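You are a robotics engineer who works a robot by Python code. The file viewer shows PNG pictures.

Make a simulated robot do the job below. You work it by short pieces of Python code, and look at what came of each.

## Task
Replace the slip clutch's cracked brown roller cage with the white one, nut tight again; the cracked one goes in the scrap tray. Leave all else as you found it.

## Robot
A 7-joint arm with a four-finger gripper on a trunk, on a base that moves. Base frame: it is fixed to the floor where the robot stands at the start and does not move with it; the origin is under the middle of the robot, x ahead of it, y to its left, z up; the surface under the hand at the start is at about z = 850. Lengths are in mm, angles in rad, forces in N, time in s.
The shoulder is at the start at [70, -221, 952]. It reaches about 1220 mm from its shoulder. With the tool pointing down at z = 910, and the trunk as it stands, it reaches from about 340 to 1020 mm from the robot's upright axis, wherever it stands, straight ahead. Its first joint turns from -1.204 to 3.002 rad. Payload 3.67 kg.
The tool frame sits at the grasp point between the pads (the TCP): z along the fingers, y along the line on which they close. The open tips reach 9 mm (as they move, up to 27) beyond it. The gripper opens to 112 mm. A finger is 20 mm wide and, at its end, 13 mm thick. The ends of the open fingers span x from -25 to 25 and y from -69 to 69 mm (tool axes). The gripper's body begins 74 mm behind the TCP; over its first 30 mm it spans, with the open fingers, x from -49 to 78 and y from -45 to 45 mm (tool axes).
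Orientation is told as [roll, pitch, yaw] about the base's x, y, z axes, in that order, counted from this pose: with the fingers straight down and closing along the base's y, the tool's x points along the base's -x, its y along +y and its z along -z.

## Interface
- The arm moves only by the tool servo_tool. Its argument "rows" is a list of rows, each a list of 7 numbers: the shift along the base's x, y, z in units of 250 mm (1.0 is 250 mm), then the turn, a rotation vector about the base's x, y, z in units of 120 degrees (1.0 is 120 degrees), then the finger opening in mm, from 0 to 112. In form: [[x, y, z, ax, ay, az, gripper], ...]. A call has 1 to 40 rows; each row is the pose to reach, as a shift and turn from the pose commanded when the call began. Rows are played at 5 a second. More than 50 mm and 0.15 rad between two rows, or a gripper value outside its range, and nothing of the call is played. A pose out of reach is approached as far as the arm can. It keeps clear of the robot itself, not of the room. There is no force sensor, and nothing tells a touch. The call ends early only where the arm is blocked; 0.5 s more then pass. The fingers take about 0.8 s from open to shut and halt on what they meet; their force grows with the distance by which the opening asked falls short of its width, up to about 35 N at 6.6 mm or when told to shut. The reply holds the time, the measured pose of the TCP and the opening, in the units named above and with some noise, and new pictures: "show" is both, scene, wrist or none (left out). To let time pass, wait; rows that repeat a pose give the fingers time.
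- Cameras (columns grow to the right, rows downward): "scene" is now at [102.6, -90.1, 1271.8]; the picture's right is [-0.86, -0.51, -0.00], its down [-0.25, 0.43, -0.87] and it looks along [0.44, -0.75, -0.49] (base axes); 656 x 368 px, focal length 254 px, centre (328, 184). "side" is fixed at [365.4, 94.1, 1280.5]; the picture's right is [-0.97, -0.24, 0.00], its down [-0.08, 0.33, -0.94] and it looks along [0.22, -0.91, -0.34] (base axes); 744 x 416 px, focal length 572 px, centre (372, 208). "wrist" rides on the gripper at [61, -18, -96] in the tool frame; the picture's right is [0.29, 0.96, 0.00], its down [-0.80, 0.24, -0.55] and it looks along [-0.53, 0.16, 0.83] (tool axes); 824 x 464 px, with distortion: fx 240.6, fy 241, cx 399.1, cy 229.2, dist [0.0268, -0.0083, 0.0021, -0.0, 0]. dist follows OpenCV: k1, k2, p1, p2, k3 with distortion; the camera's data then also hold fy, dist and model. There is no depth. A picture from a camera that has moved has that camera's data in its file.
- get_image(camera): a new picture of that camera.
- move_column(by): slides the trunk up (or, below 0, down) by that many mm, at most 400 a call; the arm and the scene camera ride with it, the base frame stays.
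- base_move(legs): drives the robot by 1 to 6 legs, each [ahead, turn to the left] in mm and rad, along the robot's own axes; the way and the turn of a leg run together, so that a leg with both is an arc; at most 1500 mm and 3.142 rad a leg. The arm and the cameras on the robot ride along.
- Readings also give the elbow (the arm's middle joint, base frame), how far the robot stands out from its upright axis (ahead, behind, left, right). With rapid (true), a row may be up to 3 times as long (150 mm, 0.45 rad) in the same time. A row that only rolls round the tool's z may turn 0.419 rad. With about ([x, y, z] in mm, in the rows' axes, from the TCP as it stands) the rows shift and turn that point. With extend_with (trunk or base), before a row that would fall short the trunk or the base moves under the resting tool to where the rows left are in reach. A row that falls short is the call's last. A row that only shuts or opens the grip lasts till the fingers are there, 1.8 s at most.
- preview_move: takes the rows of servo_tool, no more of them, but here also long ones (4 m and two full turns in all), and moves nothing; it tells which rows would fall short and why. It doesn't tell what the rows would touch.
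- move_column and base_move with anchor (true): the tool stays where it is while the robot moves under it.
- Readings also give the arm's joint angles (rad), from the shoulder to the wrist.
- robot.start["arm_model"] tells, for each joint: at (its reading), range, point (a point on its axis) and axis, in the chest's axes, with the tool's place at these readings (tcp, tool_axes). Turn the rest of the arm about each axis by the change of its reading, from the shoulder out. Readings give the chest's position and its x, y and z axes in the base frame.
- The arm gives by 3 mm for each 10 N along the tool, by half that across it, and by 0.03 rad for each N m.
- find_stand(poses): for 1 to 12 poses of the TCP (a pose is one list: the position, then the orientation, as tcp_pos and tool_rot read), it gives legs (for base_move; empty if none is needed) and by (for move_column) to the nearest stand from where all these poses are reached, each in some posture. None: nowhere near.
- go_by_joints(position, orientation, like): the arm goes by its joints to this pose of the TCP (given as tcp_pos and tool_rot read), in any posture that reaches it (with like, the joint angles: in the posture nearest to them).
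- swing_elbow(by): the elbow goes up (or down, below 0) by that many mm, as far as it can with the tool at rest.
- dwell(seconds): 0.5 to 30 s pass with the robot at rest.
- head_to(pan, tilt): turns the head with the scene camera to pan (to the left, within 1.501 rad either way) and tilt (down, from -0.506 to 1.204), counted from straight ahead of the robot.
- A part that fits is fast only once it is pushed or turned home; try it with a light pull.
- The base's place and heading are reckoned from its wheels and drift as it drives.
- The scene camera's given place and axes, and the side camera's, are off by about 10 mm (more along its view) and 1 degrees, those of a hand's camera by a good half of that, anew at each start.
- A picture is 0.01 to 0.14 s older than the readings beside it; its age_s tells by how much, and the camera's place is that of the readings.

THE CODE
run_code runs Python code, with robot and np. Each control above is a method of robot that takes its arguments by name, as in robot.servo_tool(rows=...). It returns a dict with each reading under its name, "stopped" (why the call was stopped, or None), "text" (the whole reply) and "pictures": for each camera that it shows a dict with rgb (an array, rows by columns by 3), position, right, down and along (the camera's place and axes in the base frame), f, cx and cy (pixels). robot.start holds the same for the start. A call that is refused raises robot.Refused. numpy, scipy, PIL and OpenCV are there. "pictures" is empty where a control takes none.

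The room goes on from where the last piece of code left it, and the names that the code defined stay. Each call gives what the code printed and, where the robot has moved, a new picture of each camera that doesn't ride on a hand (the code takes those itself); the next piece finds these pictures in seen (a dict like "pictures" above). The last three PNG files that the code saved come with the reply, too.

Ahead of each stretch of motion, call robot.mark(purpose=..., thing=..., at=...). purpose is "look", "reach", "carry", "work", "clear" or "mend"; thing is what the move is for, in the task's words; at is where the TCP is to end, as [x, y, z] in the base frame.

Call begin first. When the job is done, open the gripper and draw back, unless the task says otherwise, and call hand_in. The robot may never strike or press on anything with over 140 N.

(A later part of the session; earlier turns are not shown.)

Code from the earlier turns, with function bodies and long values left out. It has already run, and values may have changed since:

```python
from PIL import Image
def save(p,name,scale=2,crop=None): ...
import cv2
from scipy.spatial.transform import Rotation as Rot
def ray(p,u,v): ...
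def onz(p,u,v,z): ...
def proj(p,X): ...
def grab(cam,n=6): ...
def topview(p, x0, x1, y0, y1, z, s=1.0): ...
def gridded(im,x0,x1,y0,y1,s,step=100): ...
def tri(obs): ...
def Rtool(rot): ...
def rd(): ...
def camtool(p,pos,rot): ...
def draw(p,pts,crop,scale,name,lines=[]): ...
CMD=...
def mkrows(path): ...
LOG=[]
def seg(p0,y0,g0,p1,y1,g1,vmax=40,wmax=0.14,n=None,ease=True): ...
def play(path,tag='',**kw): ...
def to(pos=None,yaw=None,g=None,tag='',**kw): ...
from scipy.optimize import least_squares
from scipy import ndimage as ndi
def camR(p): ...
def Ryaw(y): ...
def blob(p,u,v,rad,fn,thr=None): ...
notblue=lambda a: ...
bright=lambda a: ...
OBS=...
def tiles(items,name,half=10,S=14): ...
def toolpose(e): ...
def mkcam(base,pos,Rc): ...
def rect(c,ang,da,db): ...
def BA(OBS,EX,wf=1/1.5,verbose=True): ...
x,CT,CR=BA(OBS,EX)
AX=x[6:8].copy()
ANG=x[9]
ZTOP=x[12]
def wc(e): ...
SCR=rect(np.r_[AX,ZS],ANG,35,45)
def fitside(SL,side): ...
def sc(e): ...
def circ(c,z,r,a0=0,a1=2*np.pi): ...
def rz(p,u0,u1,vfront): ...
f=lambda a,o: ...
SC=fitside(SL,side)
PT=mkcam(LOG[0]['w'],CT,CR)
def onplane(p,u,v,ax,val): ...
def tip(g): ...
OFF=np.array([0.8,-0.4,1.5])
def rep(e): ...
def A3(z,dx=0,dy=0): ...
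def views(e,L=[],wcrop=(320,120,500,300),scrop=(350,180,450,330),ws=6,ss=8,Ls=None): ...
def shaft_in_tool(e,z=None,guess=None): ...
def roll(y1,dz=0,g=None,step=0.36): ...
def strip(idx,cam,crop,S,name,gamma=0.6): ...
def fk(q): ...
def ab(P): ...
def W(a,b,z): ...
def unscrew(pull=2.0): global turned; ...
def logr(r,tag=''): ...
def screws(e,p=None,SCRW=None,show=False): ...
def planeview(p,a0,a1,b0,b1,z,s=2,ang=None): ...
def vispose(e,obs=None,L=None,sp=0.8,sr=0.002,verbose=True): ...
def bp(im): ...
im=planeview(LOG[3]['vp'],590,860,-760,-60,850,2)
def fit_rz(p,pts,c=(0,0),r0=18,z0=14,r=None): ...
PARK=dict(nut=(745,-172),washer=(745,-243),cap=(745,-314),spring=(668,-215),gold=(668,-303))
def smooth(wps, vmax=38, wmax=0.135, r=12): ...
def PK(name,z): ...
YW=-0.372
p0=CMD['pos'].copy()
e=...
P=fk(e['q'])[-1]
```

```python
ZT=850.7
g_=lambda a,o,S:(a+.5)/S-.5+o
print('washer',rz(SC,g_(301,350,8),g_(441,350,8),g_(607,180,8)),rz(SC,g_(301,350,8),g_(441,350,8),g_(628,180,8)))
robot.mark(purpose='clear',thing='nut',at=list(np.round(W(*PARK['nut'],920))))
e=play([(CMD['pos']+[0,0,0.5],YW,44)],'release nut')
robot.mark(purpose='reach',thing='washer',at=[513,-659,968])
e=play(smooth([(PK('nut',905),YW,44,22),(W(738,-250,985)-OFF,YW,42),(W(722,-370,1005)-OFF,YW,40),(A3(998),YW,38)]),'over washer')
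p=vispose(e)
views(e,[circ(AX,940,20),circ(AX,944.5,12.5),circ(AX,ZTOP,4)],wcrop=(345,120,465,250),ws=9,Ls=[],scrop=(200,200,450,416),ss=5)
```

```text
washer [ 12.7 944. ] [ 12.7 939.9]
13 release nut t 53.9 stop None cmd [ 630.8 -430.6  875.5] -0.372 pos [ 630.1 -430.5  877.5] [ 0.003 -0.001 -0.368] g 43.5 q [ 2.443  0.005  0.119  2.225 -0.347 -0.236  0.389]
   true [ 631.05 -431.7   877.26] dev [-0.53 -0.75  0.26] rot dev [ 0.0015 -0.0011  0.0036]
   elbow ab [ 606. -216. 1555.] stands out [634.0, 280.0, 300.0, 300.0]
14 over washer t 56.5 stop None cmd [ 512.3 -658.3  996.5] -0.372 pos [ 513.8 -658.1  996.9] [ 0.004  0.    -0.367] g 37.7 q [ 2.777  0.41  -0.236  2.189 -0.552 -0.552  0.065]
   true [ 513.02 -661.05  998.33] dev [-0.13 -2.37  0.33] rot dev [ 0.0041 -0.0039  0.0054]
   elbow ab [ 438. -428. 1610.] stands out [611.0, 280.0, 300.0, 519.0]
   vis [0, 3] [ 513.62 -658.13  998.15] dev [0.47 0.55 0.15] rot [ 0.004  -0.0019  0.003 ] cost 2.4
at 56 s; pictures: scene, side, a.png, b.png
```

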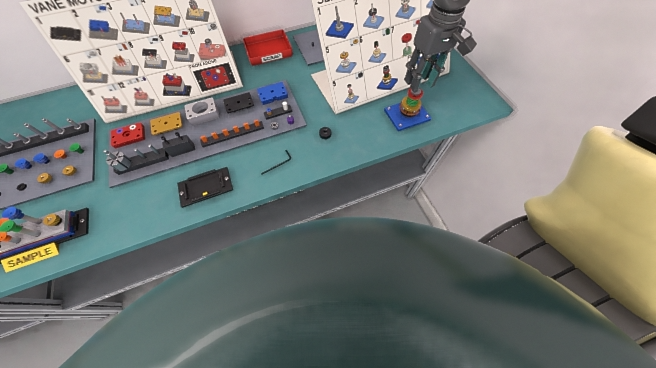

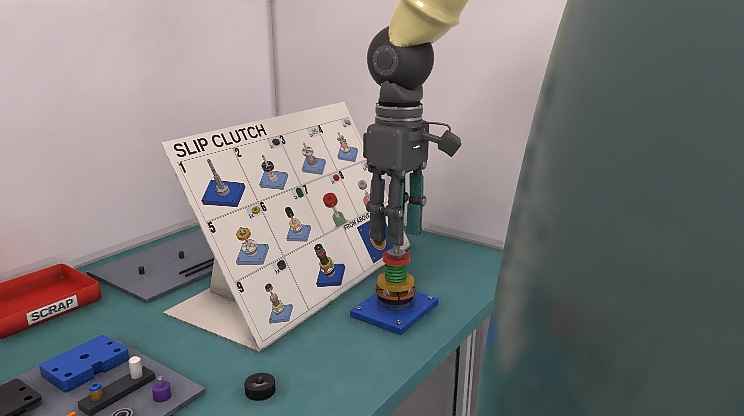

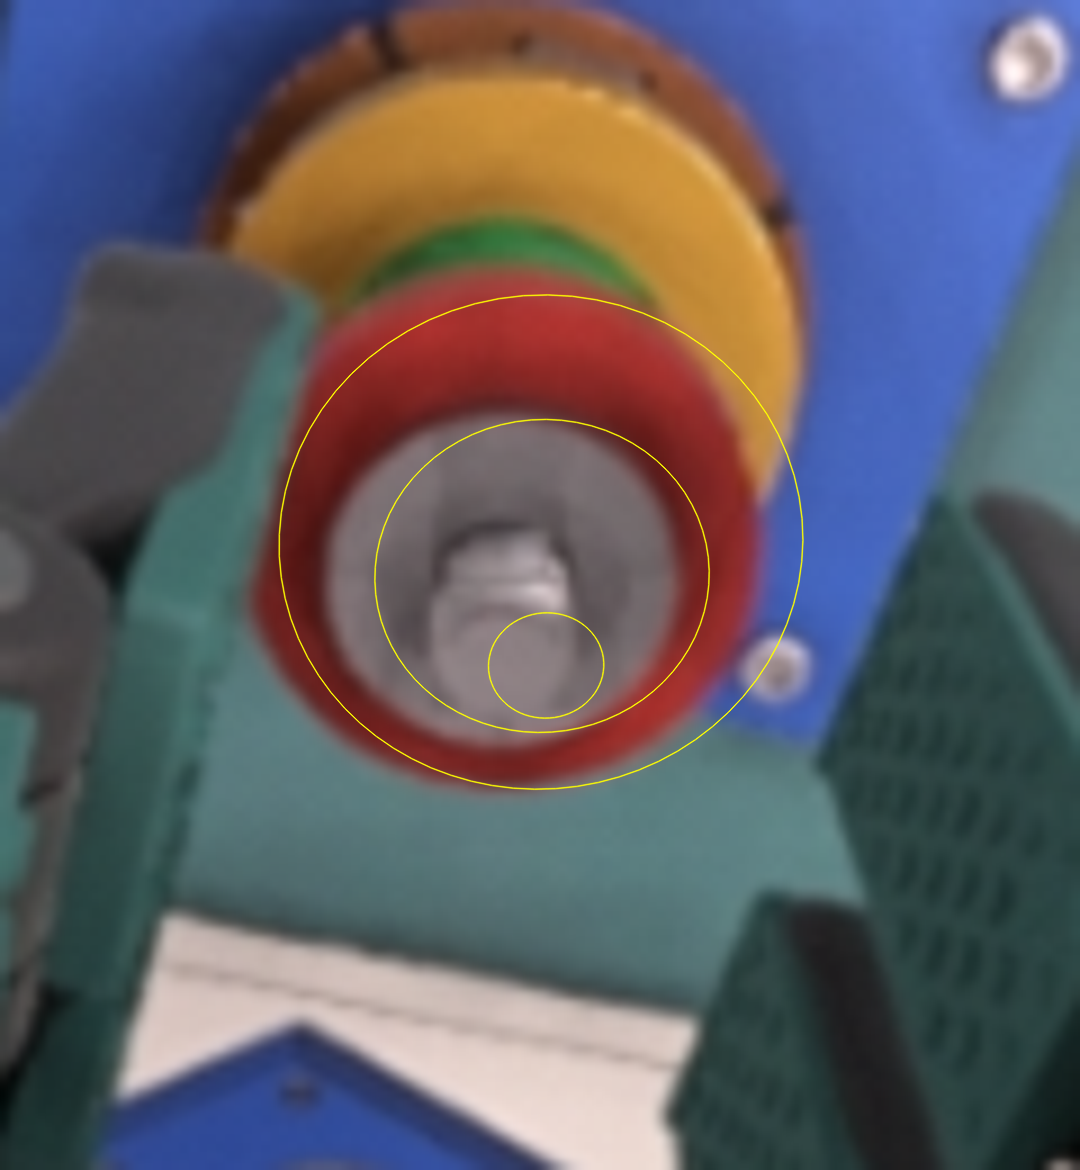

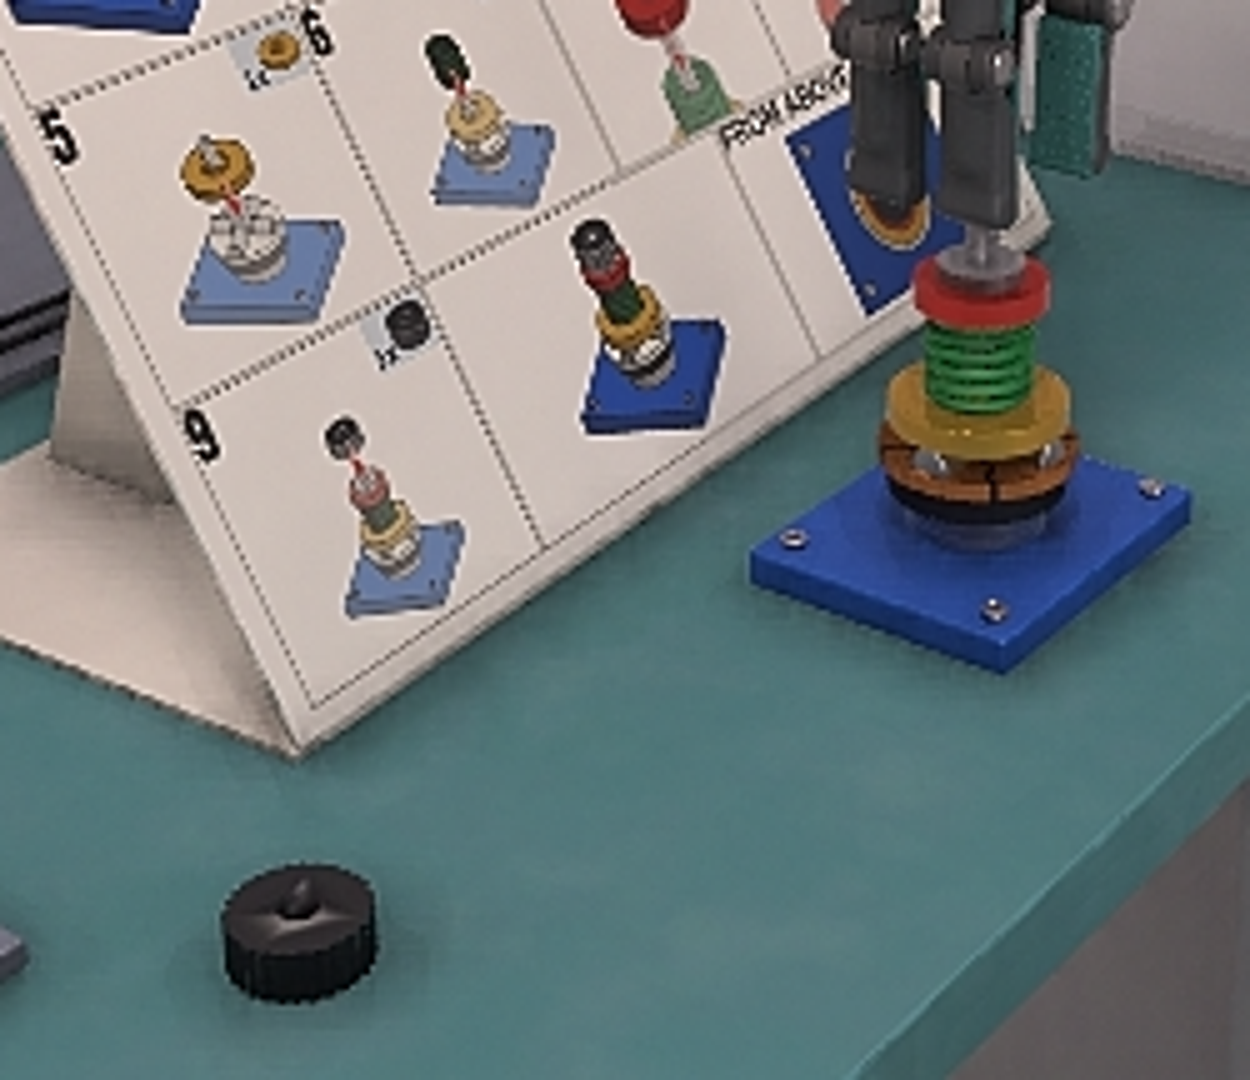

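```python
_wc=wc
def wc(e): return e['vp'] if 'vp' in e else _wc(e)
def edgefit(e,c,z,r,fn,a0=0,a1=360,w=2.5,n=48,sign=1,p=None):
    # radial edge points (pixels) round circle c,z,r ; angles relative to the direction toward the camera
    p=wc(e) if p is None else p
    img=fn(p['rgb'].astype(np.float32)); d=np.array(p['position'])[:2]-np.array(c)[:2]; base=np.arctan2(d[1],d[0])
    rs=np.linspace(r-w,r+w,51); out=[]
    for t in base+np.radians(np.linspace(a0,a1,n)):
        P=np.stack([c[0]+rs*np.cos(t),c[1]+rs*np.sin(t),np.full_like(rs,z)],1); uv=proj(p,P)
        v=ndi.map_coordinates(img,[uv[:,1],uv[:,0]],order=3); gr=-sign*np.gradient(ndi.gaussian_filter1d(v,1.5))
        i=np.argmax(gr)
        if 1<i<49: out.append((uv[i,0],uv[i,1],gr[i]))
    return np.array(out)
def circfit(p,pts,z=None,r=None,c=None,z0=900,r0=20):
    X0=np.mean([onz(p,u,v,z if z is not None else z0) for u,v,*_ in pts],0)
    def unpack(x): return (x[:2] if c is None else np.array(c)[:2]),(x[2] if z is None else z),(x[3] if r is None else r)
    def res(x):
        cc,zz,rr=unpack(x); return np.r_[[np.linalg.norm(onz(p,u,v,zz)[:2]-cc)-rr for u,v,*_ in pts],1e-4*(x-x0)]
    x0=np.r_[X0[:2],z0,r0]; s=least_squares(res,x0,loss='soft_l1',f_scale=0.2); cc,zz,rr=unpack(s.x)
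    return np.round(cc,2),round(float(zz),2),round(float(rr),2),round(float(np.median(np.abs(s.fun[:-4]))),2)
red=lambda a:a[...,0]-a[...,1]
pts=edgefit(e,AX,940,20,red,-150,150)
pts=np.vstack([edgefit(e,AX,940,20,red,100,260)])
print('cap top far',circfit(wc(e),pts,r=20,c=AX,z0=940),circfit(wc(e),pts,z=940))
pts=edgefit(e,AX,944,13,red,0,360,sign=-1); print('washer',circfit(wc(e),pts,z=943),circfit(wc(e),pts,c=AX,z0=943))
views(e,[circ(AX,940,20),circ(AX,932,20),circ(AX,944,13),circ(AX,ZTOP,4)],wcrop=(345,120,465,250),ws=9,Ls=[],scrop=(200,200,450,416),ss=5)
```

```text
cap top far (array([ 513.15, -658.67]), 940.2, 20.0, 0.06) (array([ 513.35, -658.66]), 940.0, 19.93, 0.05)
washer (array([ 514.03, -658.86]), 943.0, 13.54, 0.18) (array([ 513.15, -658.67]), 945.05, 13.35, 0.2)
at 56 s; pictures: a.png, b.png
```

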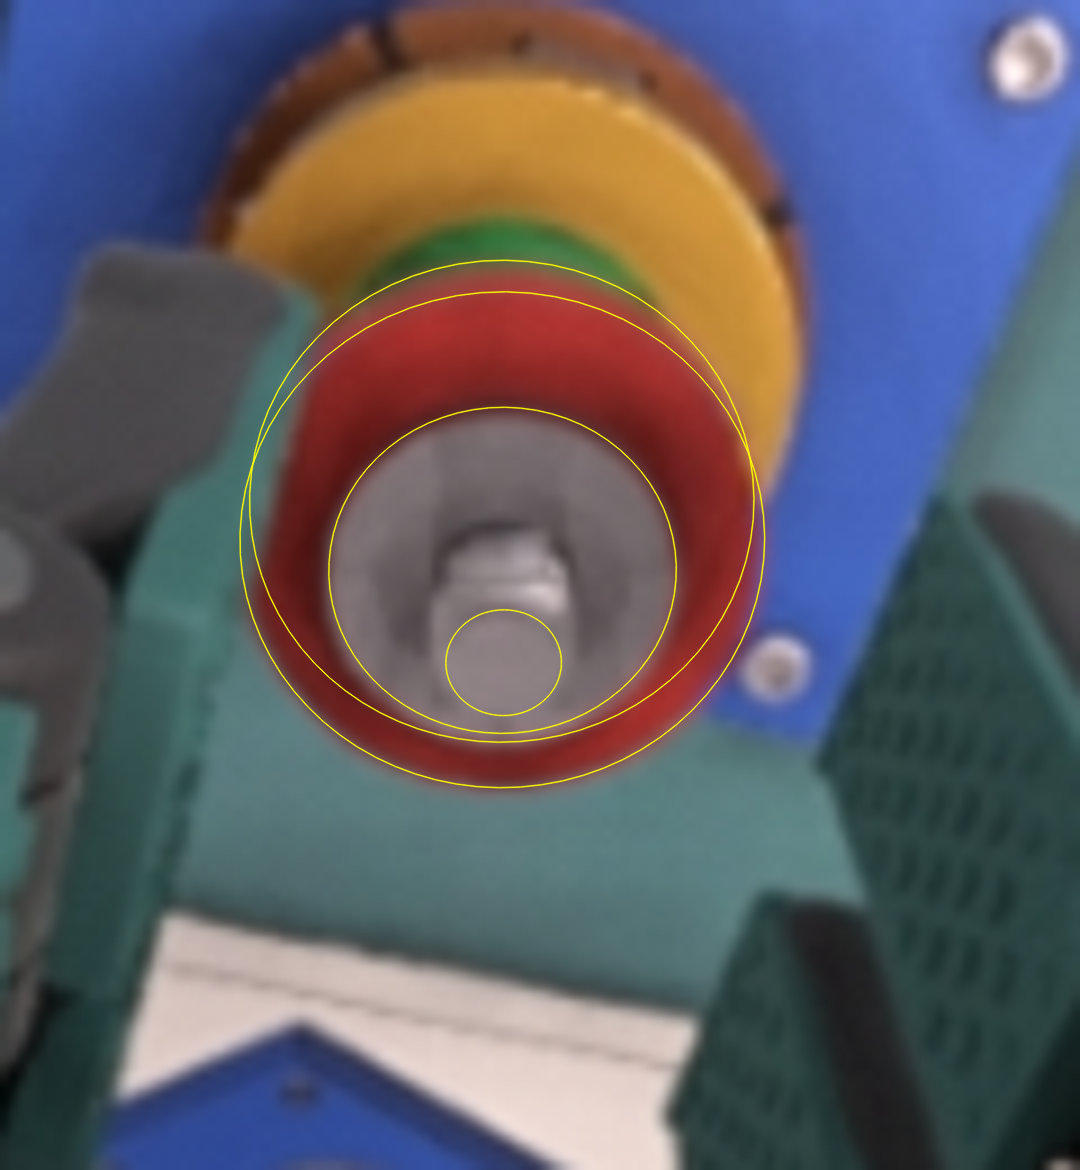

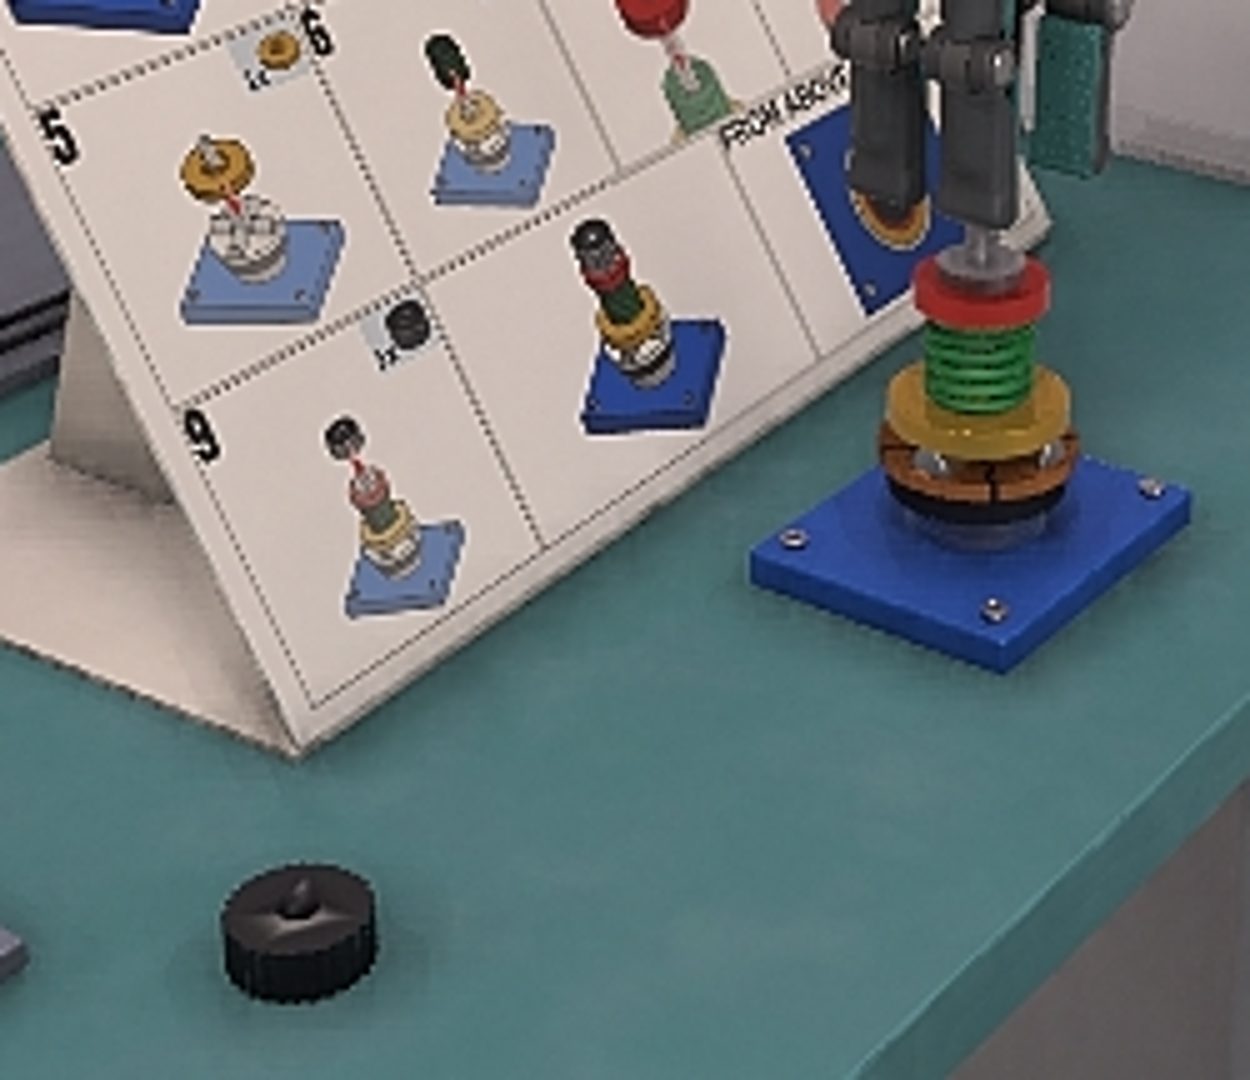

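```python
e=play(smooth([(A3(975),YW,36,20),(A3(968.0,-0.2,-0.2),YW,36,7)]),'at washer'); vispose(e)
e=play([(CMD['pos'].copy(),YW,0)],'grip washer'); vispose(e)
views(e,[circ(AX,940.2,20),circ(AX,945,13)],wcrop=(345,130,465,270),ws=8,Ls=[])
```

```text
15 at washer t 57.4 stop None cmd [ 512.1 -658.5  966.5] -0.372 pos [ 513.  -657.9  968.1] [ 0.004  0.001 -0.367] g 35.9 q [ 2.717  0.408 -0.241  2.192 -0.564 -0.489  0.072]
   true [ 512.69 -660.59  968.34] dev [-0.26 -1.72  0.34] rot dev [ 0.0048 -0.0026  0.0051]
   elbow ab [ 462. -427. 1598.] stands out [610.0, 280.0, 300.0, 519.0]
   vis [0, 3] [ 512.61 -658.42  968.53] dev [-0.34  0.45  0.53] rot [ 0.0036 -0.0008  0.0035] cost 0.8
16 grip washer t 58.0 stop None cmd [ 512.1 -658.5  966.5] -0.372 pos [ 512.1 -658.6  969.2] [ 0.004  0.001 -0.367] g 21.8 q [ 2.719  0.408 -0.241  2.192 -0.564 -0.49   0.07 ]
   true [ 513.24 -659.78  970.31] dev [ 0.29 -0.9   2.31] rot dev [ 0.0042 -0.0021  0.0047]
   elbow ab [ 461. -428. 1599.] stands out [610.0, 280.0, 300.0, 518.0]
   vis [0, 3] [ 512.4  -658.64  969.75] dev [-0.55  0.23  1.75] rot [ 0.0031 -0.0007  0.0034] cost 0.3
at 58 s; pictures: scene, side, a.png, b.png
```

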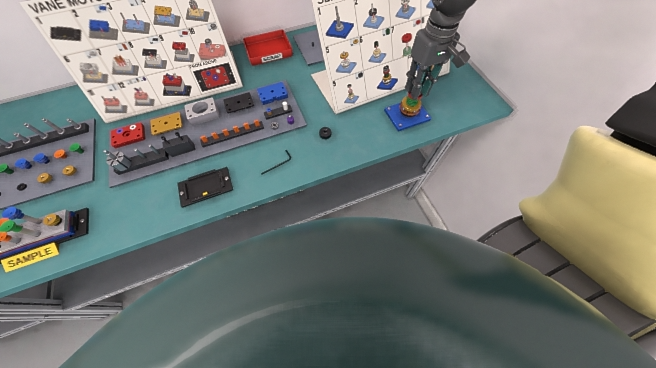

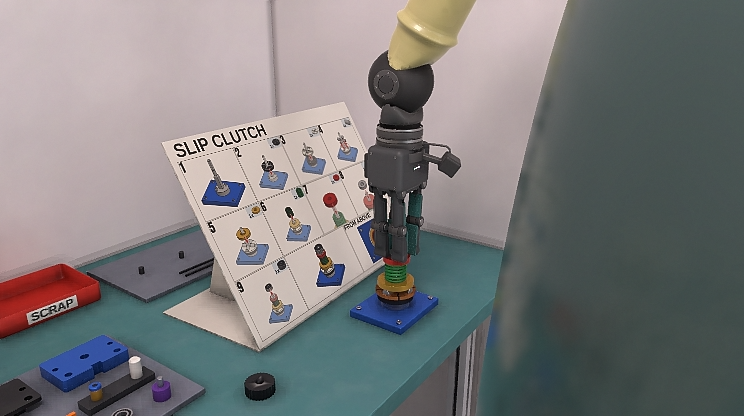

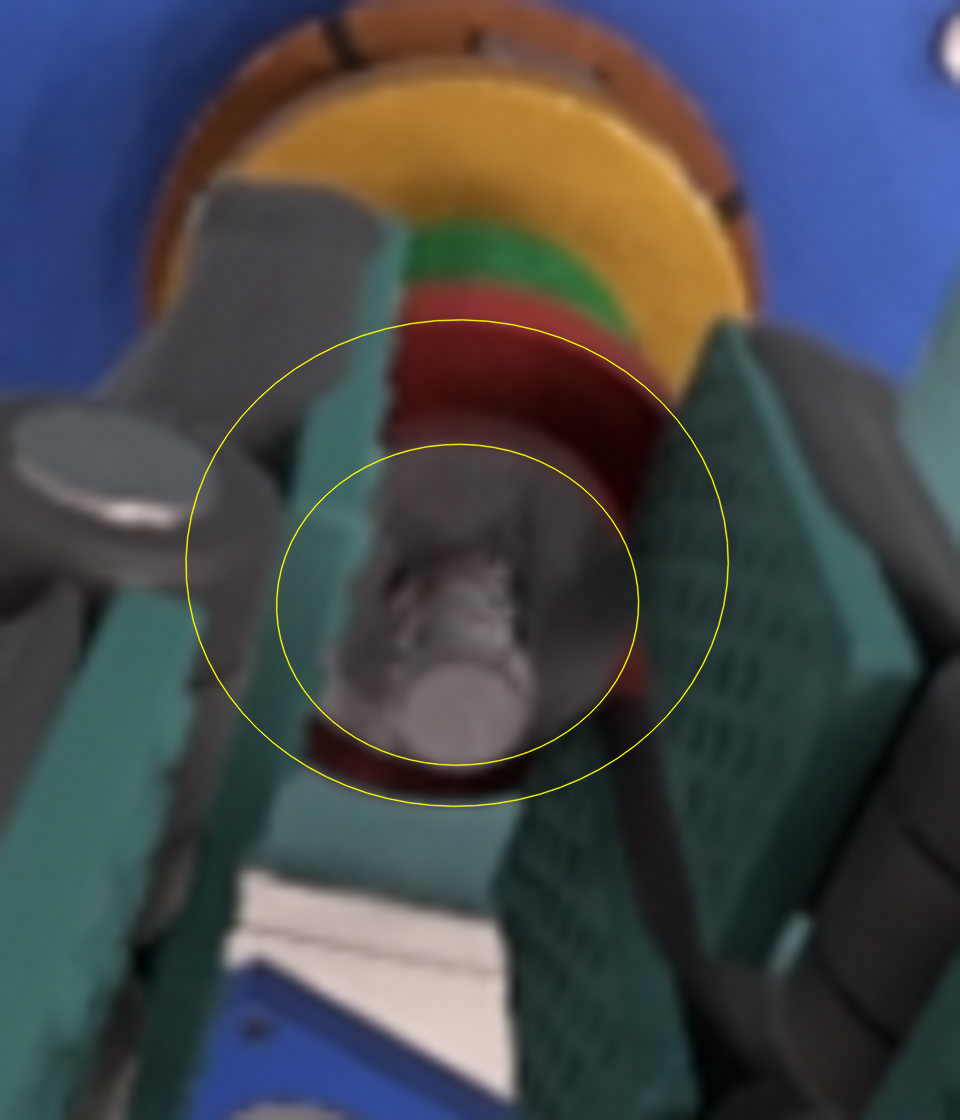

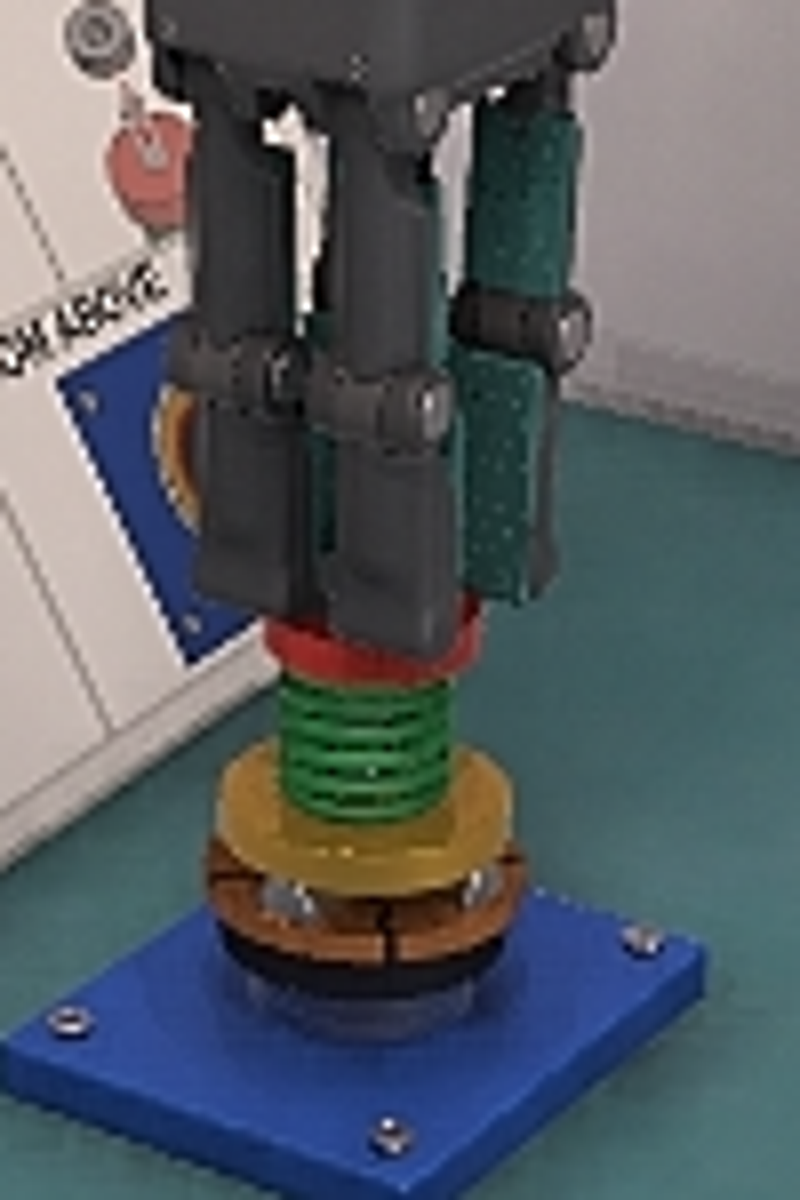

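```python
robot.mark(purpose='carry',thing='washer to the bench',at=list(np.round(W(*PARK['washer'],879))))
p0=CMD['pos'].copy()
e=play(smooth([(p0+[0,0,20],YW,0,8),(p0+[0,0,36],YW,0,16)]),'washer lifted'); vispose(e)
views(e,[],wcrop=(345,130,465,270),ws=8,Ls=[])
```

```text
17 washer lifted t 59.3 stop None cmd [ 512.1 -658.5 1002.5] -0.372 pos [ 512.7 -656.9 1002.5] [ 0.004  0.001 -0.367] g 21.8 q [ 2.787  0.41  -0.236  2.19  -0.55  -0.564  0.063]
   true [ 513.06 -658.07 1003.12] dev [ 0.12  0.8  -0.88] rot dev [ 0.0055 -0.0023  0.0044]
   elbow ab [ 432. -429. 1617.] stands out [611.0, 280.0, 300.0, 519.0]
   vis [0, 2, 3] [ 513.19 -657.09 1003.66] dev [ 0.24  1.78 -0.34] rot [ 0.0035 -0.0012  0.0036] cost 1.2
at 59 s; pictures: scene, side, a.png, b.png
```

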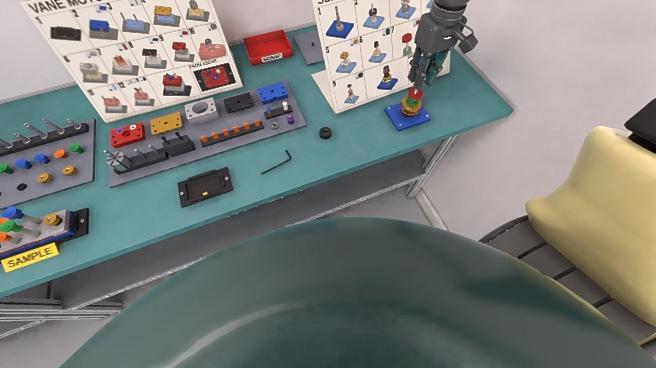

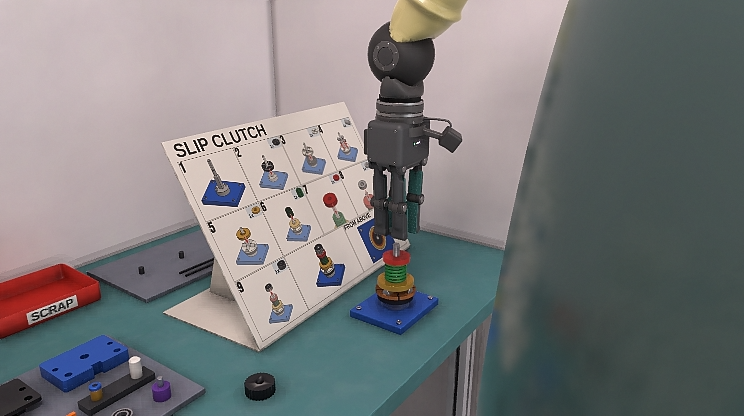

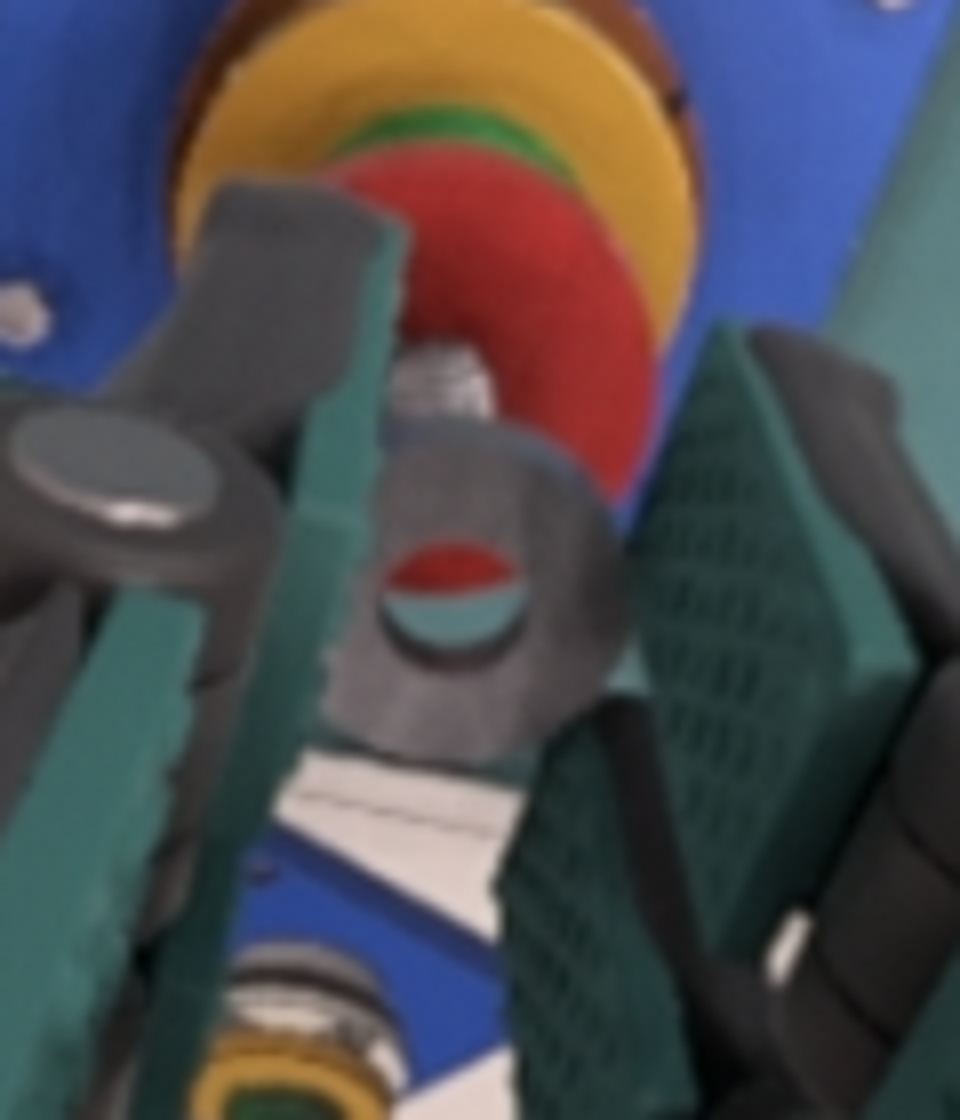

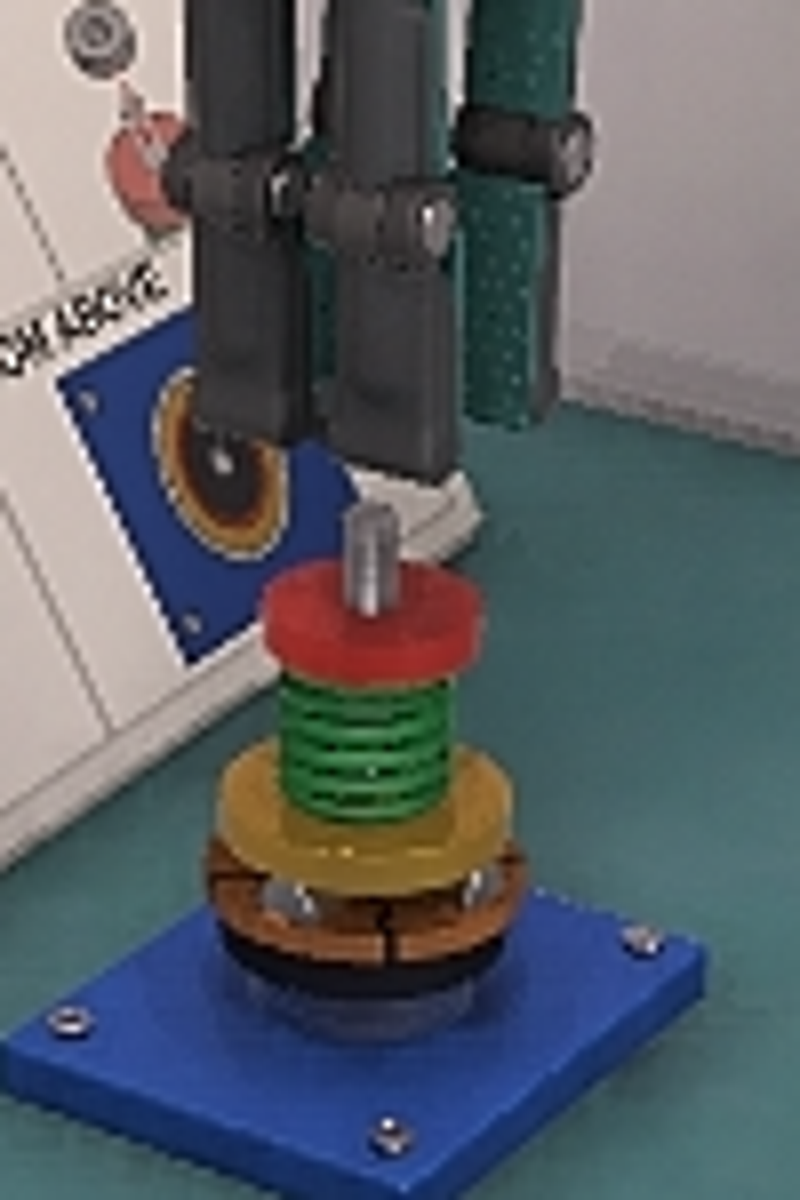

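```python
def park(name,zc,gopen,zhi=1003):
    a,b=PARK[name]
    e=play(smooth([(W((717+a)/2,-365,min(CMD['pos'][2]+1.5,zhi))-OFF,YW,CMD['g'],32),(PK(name,zc+40),YW,CMD['g']),(PK(name,zc+8),YW,CMD['g'],20),(PK(name,zc),YW,CMD['g'],6)]),name+' down')
    print('   fk',np.round(fk(e['q'])[-1]-e['cmd']-[0.6,-0.3,2.7],1)); return e
e=park('washer',878.3,34)
robot.mark(purpose='clear',thing='washer',at=list(np.round(W(*PARK['washer'],920))))
e1=play([(CMD['pos']+[0,0,0.3],YW,34)],'release washer')
robot.mark(purpose='reach',thing='red spring cap',at=[513,-659,960])
e=play(smooth([(PK('washer',900),YW,34,20),(W(738,-300,985)-OFF,YW,44),(W(722,-380,1003)-OFF,YW,50),(A3(995),YW,52,30),(A3(968),YW,52,22),(A3(960),YW,52,8)]),'at cap'); vispose(e)
draw(wc(e1),[],(345,130,465,270),6,'c.png')
views(e,[circ(AX,940.2,20)],wcrop=(335,120,485,270),ws=7,Ls=[],scrop=(200,200,450,416),ss=5)
```

```text
18 washer down t 61.6 stop None cmd [ 605.  -496.7  876.8] -0.372 pos [ 606.9 -495.4  879.2] [ 0.004  0.001 -0.367] g 21.8 q [ 2.454  0.115  0.023  2.224 -0.414 -0.248  0.309]
   true [ 606.69 -497.1   879.93] dev [0.91 0.   1.63] rot dev [ 0.0051 -0.0025  0.0061]
   elbow ab [ 598. -278. 1558.] stands out [636.0, 280.0, 300.0, 345.0]
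   fk [0.6 1.  1.6]
19 release washer t 62.2 stop None cmd [ 605.  -496.7  877.1] -0.372 pos [ 606.7 -495.9  879. ] [ 0.004  0.001 -0.367] g 33.5 q [ 2.452  0.115  0.021  2.224 -0.414 -0.248  0.307]
   true [ 606.88 -496.7   880.53] dev [1.11 0.41 1.93] rot dev [ 0.0047 -0.0025  0.0053]
   elbow ab [ 596. -279. 1559.] stands out [636.0, 280.0, 300.0, 345.0]
20 at cap t 64.8 stop None cmd [ 512.3 -658.3  958.5] -0.372 pos [ 512.9 -657.6  958.8] [ 0.004  0.    -0.375] g 51.5 q [ 2.698  0.41  -0.239  2.194 -0.571 -0.468  0.087]
   true [ 513.92 -657.8   960.25] dev [0.77 0.87 0.25] rot dev [ 0.0039 -0.0043 -0.0032]
   elbow ab [ 471. -427. 1597.] stands out [610.0, 280.0, 300.0, 518.0]
   vis [0, 3] [ 513.54 -657.51  959.64] dev [ 0.39  1.16 -0.36] rot [ 0.0028 -0.002  -0.0027] cost 0.2
at 65 s; pictures: scene, side, c.png, a.png, b.png
```

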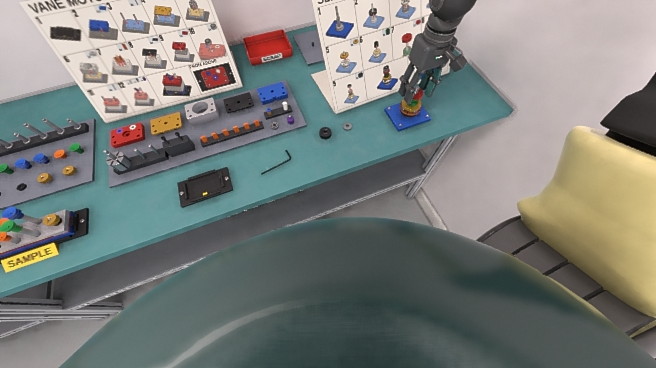

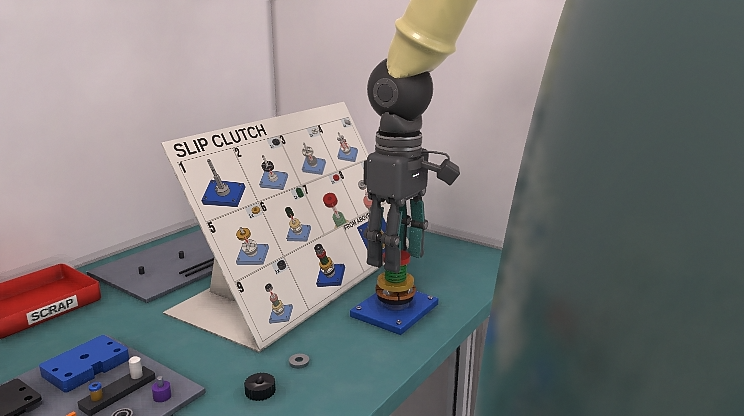

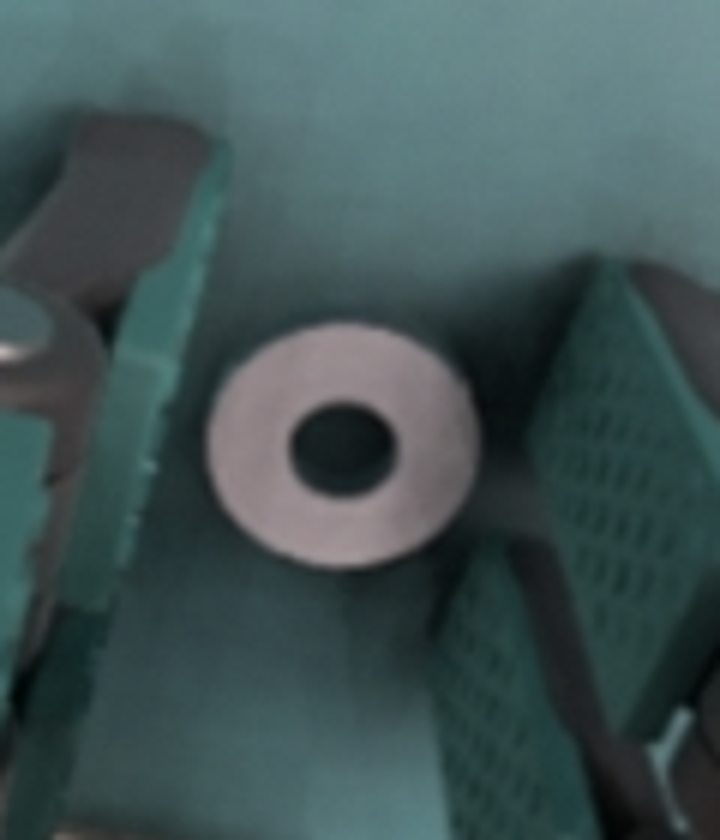

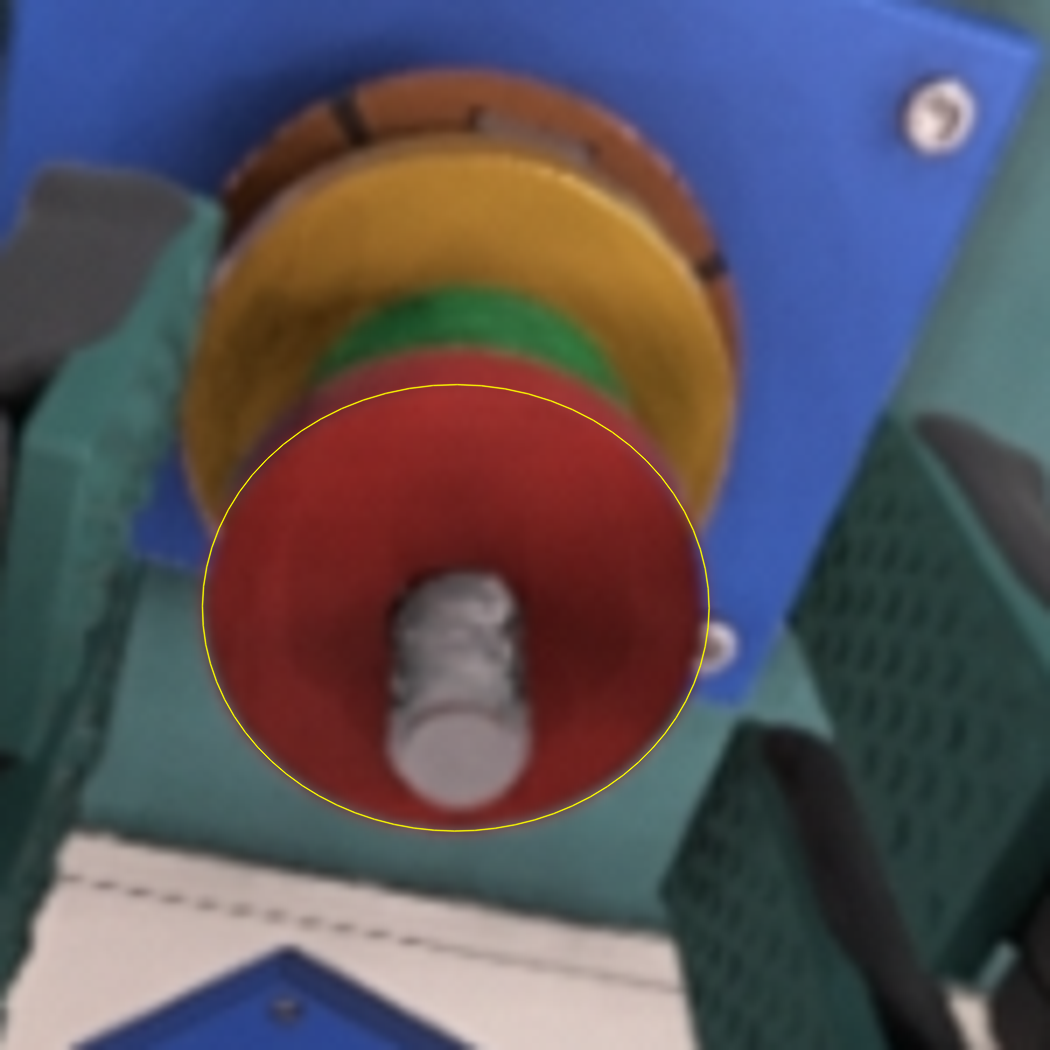

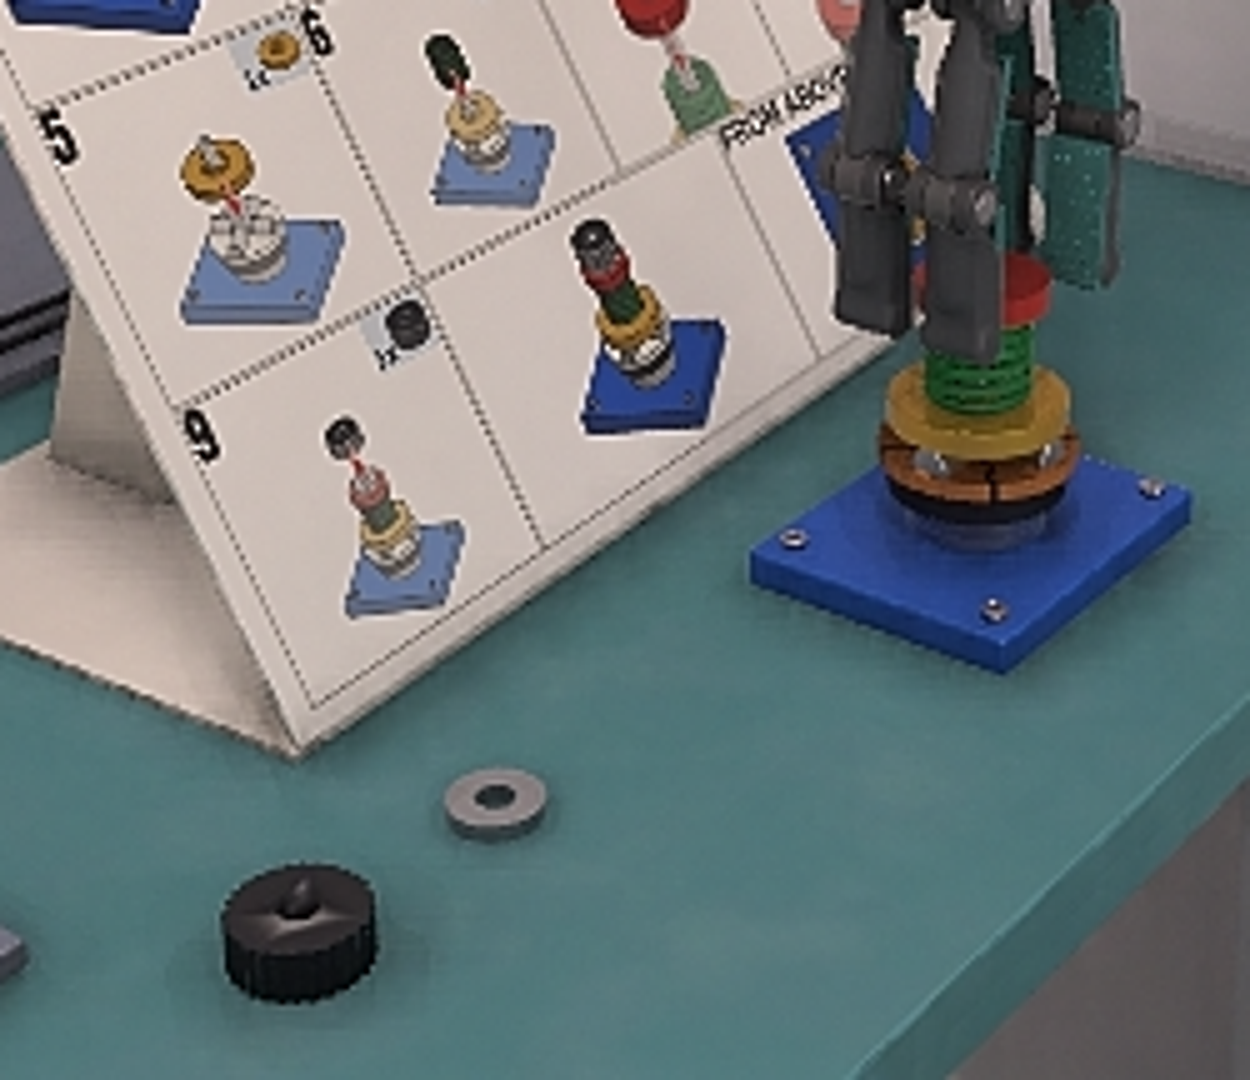

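```python
p0=CMD['pos']+[-0.2,-0.8,0]
e=play([(p0,YW,46),(p0,YW,0)],'grip cap'); vispose(e)
robot.mark(purpose='carry',thing='red spring cap to the bench',at=list(np.round(W(*PARK['cap'],879))))
e=play(smooth([(p0+[0,-0.5,32],YW,0,11),(p0+[0,-0.5,50],YW,0,16)]),'cap lifted'); vispose(e)
views(e,[],wcrop=(345,110,465,270),ws=7,Ls=[])
```

```text
21 grip cap t 65.9 stop None cmd [ 512.1 -659.1  958.5] -0.372 pos [ 512.2 -658.9  960. ] [ 0.     0.    -0.373] g 36.7 q [ 2.7    0.405 -0.241  2.194 -0.571 -0.471  0.089]
   true [ 512.23 -659.32  960.44] dev [-0.72  0.16  0.44] rot dev [ 0.0009 -0.0024 -0.0036]
   elbow ab [ 470. -426. 1595.] stands out [610.0, 280.0, 300.0, 517.0]
   vis [0, 3] [ 512.42 -658.03  960.48] dev [-0.53  1.44  0.48] rot [ 0.0011 -0.0009 -0.0023] cost 1.3
22 cap lifted t 67.4 stop None cmd [ 512.1 -659.6 1008.5] -0.372 pos [ 509.7 -658.5 1010. ] [ 0.     0.    -0.373] g 36.7 q [ 2.803  0.414 -0.237  2.192 -0.56  -0.576  0.079]
   true [ 511.97 -658.7  1010.9 ] dev [-0.98  1.27  0.9 ] rot dev [ 0.0004 -0.0017 -0.0026]
   elbow ab [ 427. -430. 1616.] stands out [609.0, 280.0, 300.0, 520.0]
   vis [0, 3] [ 511.08 -657.73 1010.89] dev [-1.87  2.24  0.89] rot [ 0.0011 -0.0008 -0.0016] cost 1.1
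at 67 s; pictures: scene, side, a.png, b.png
```

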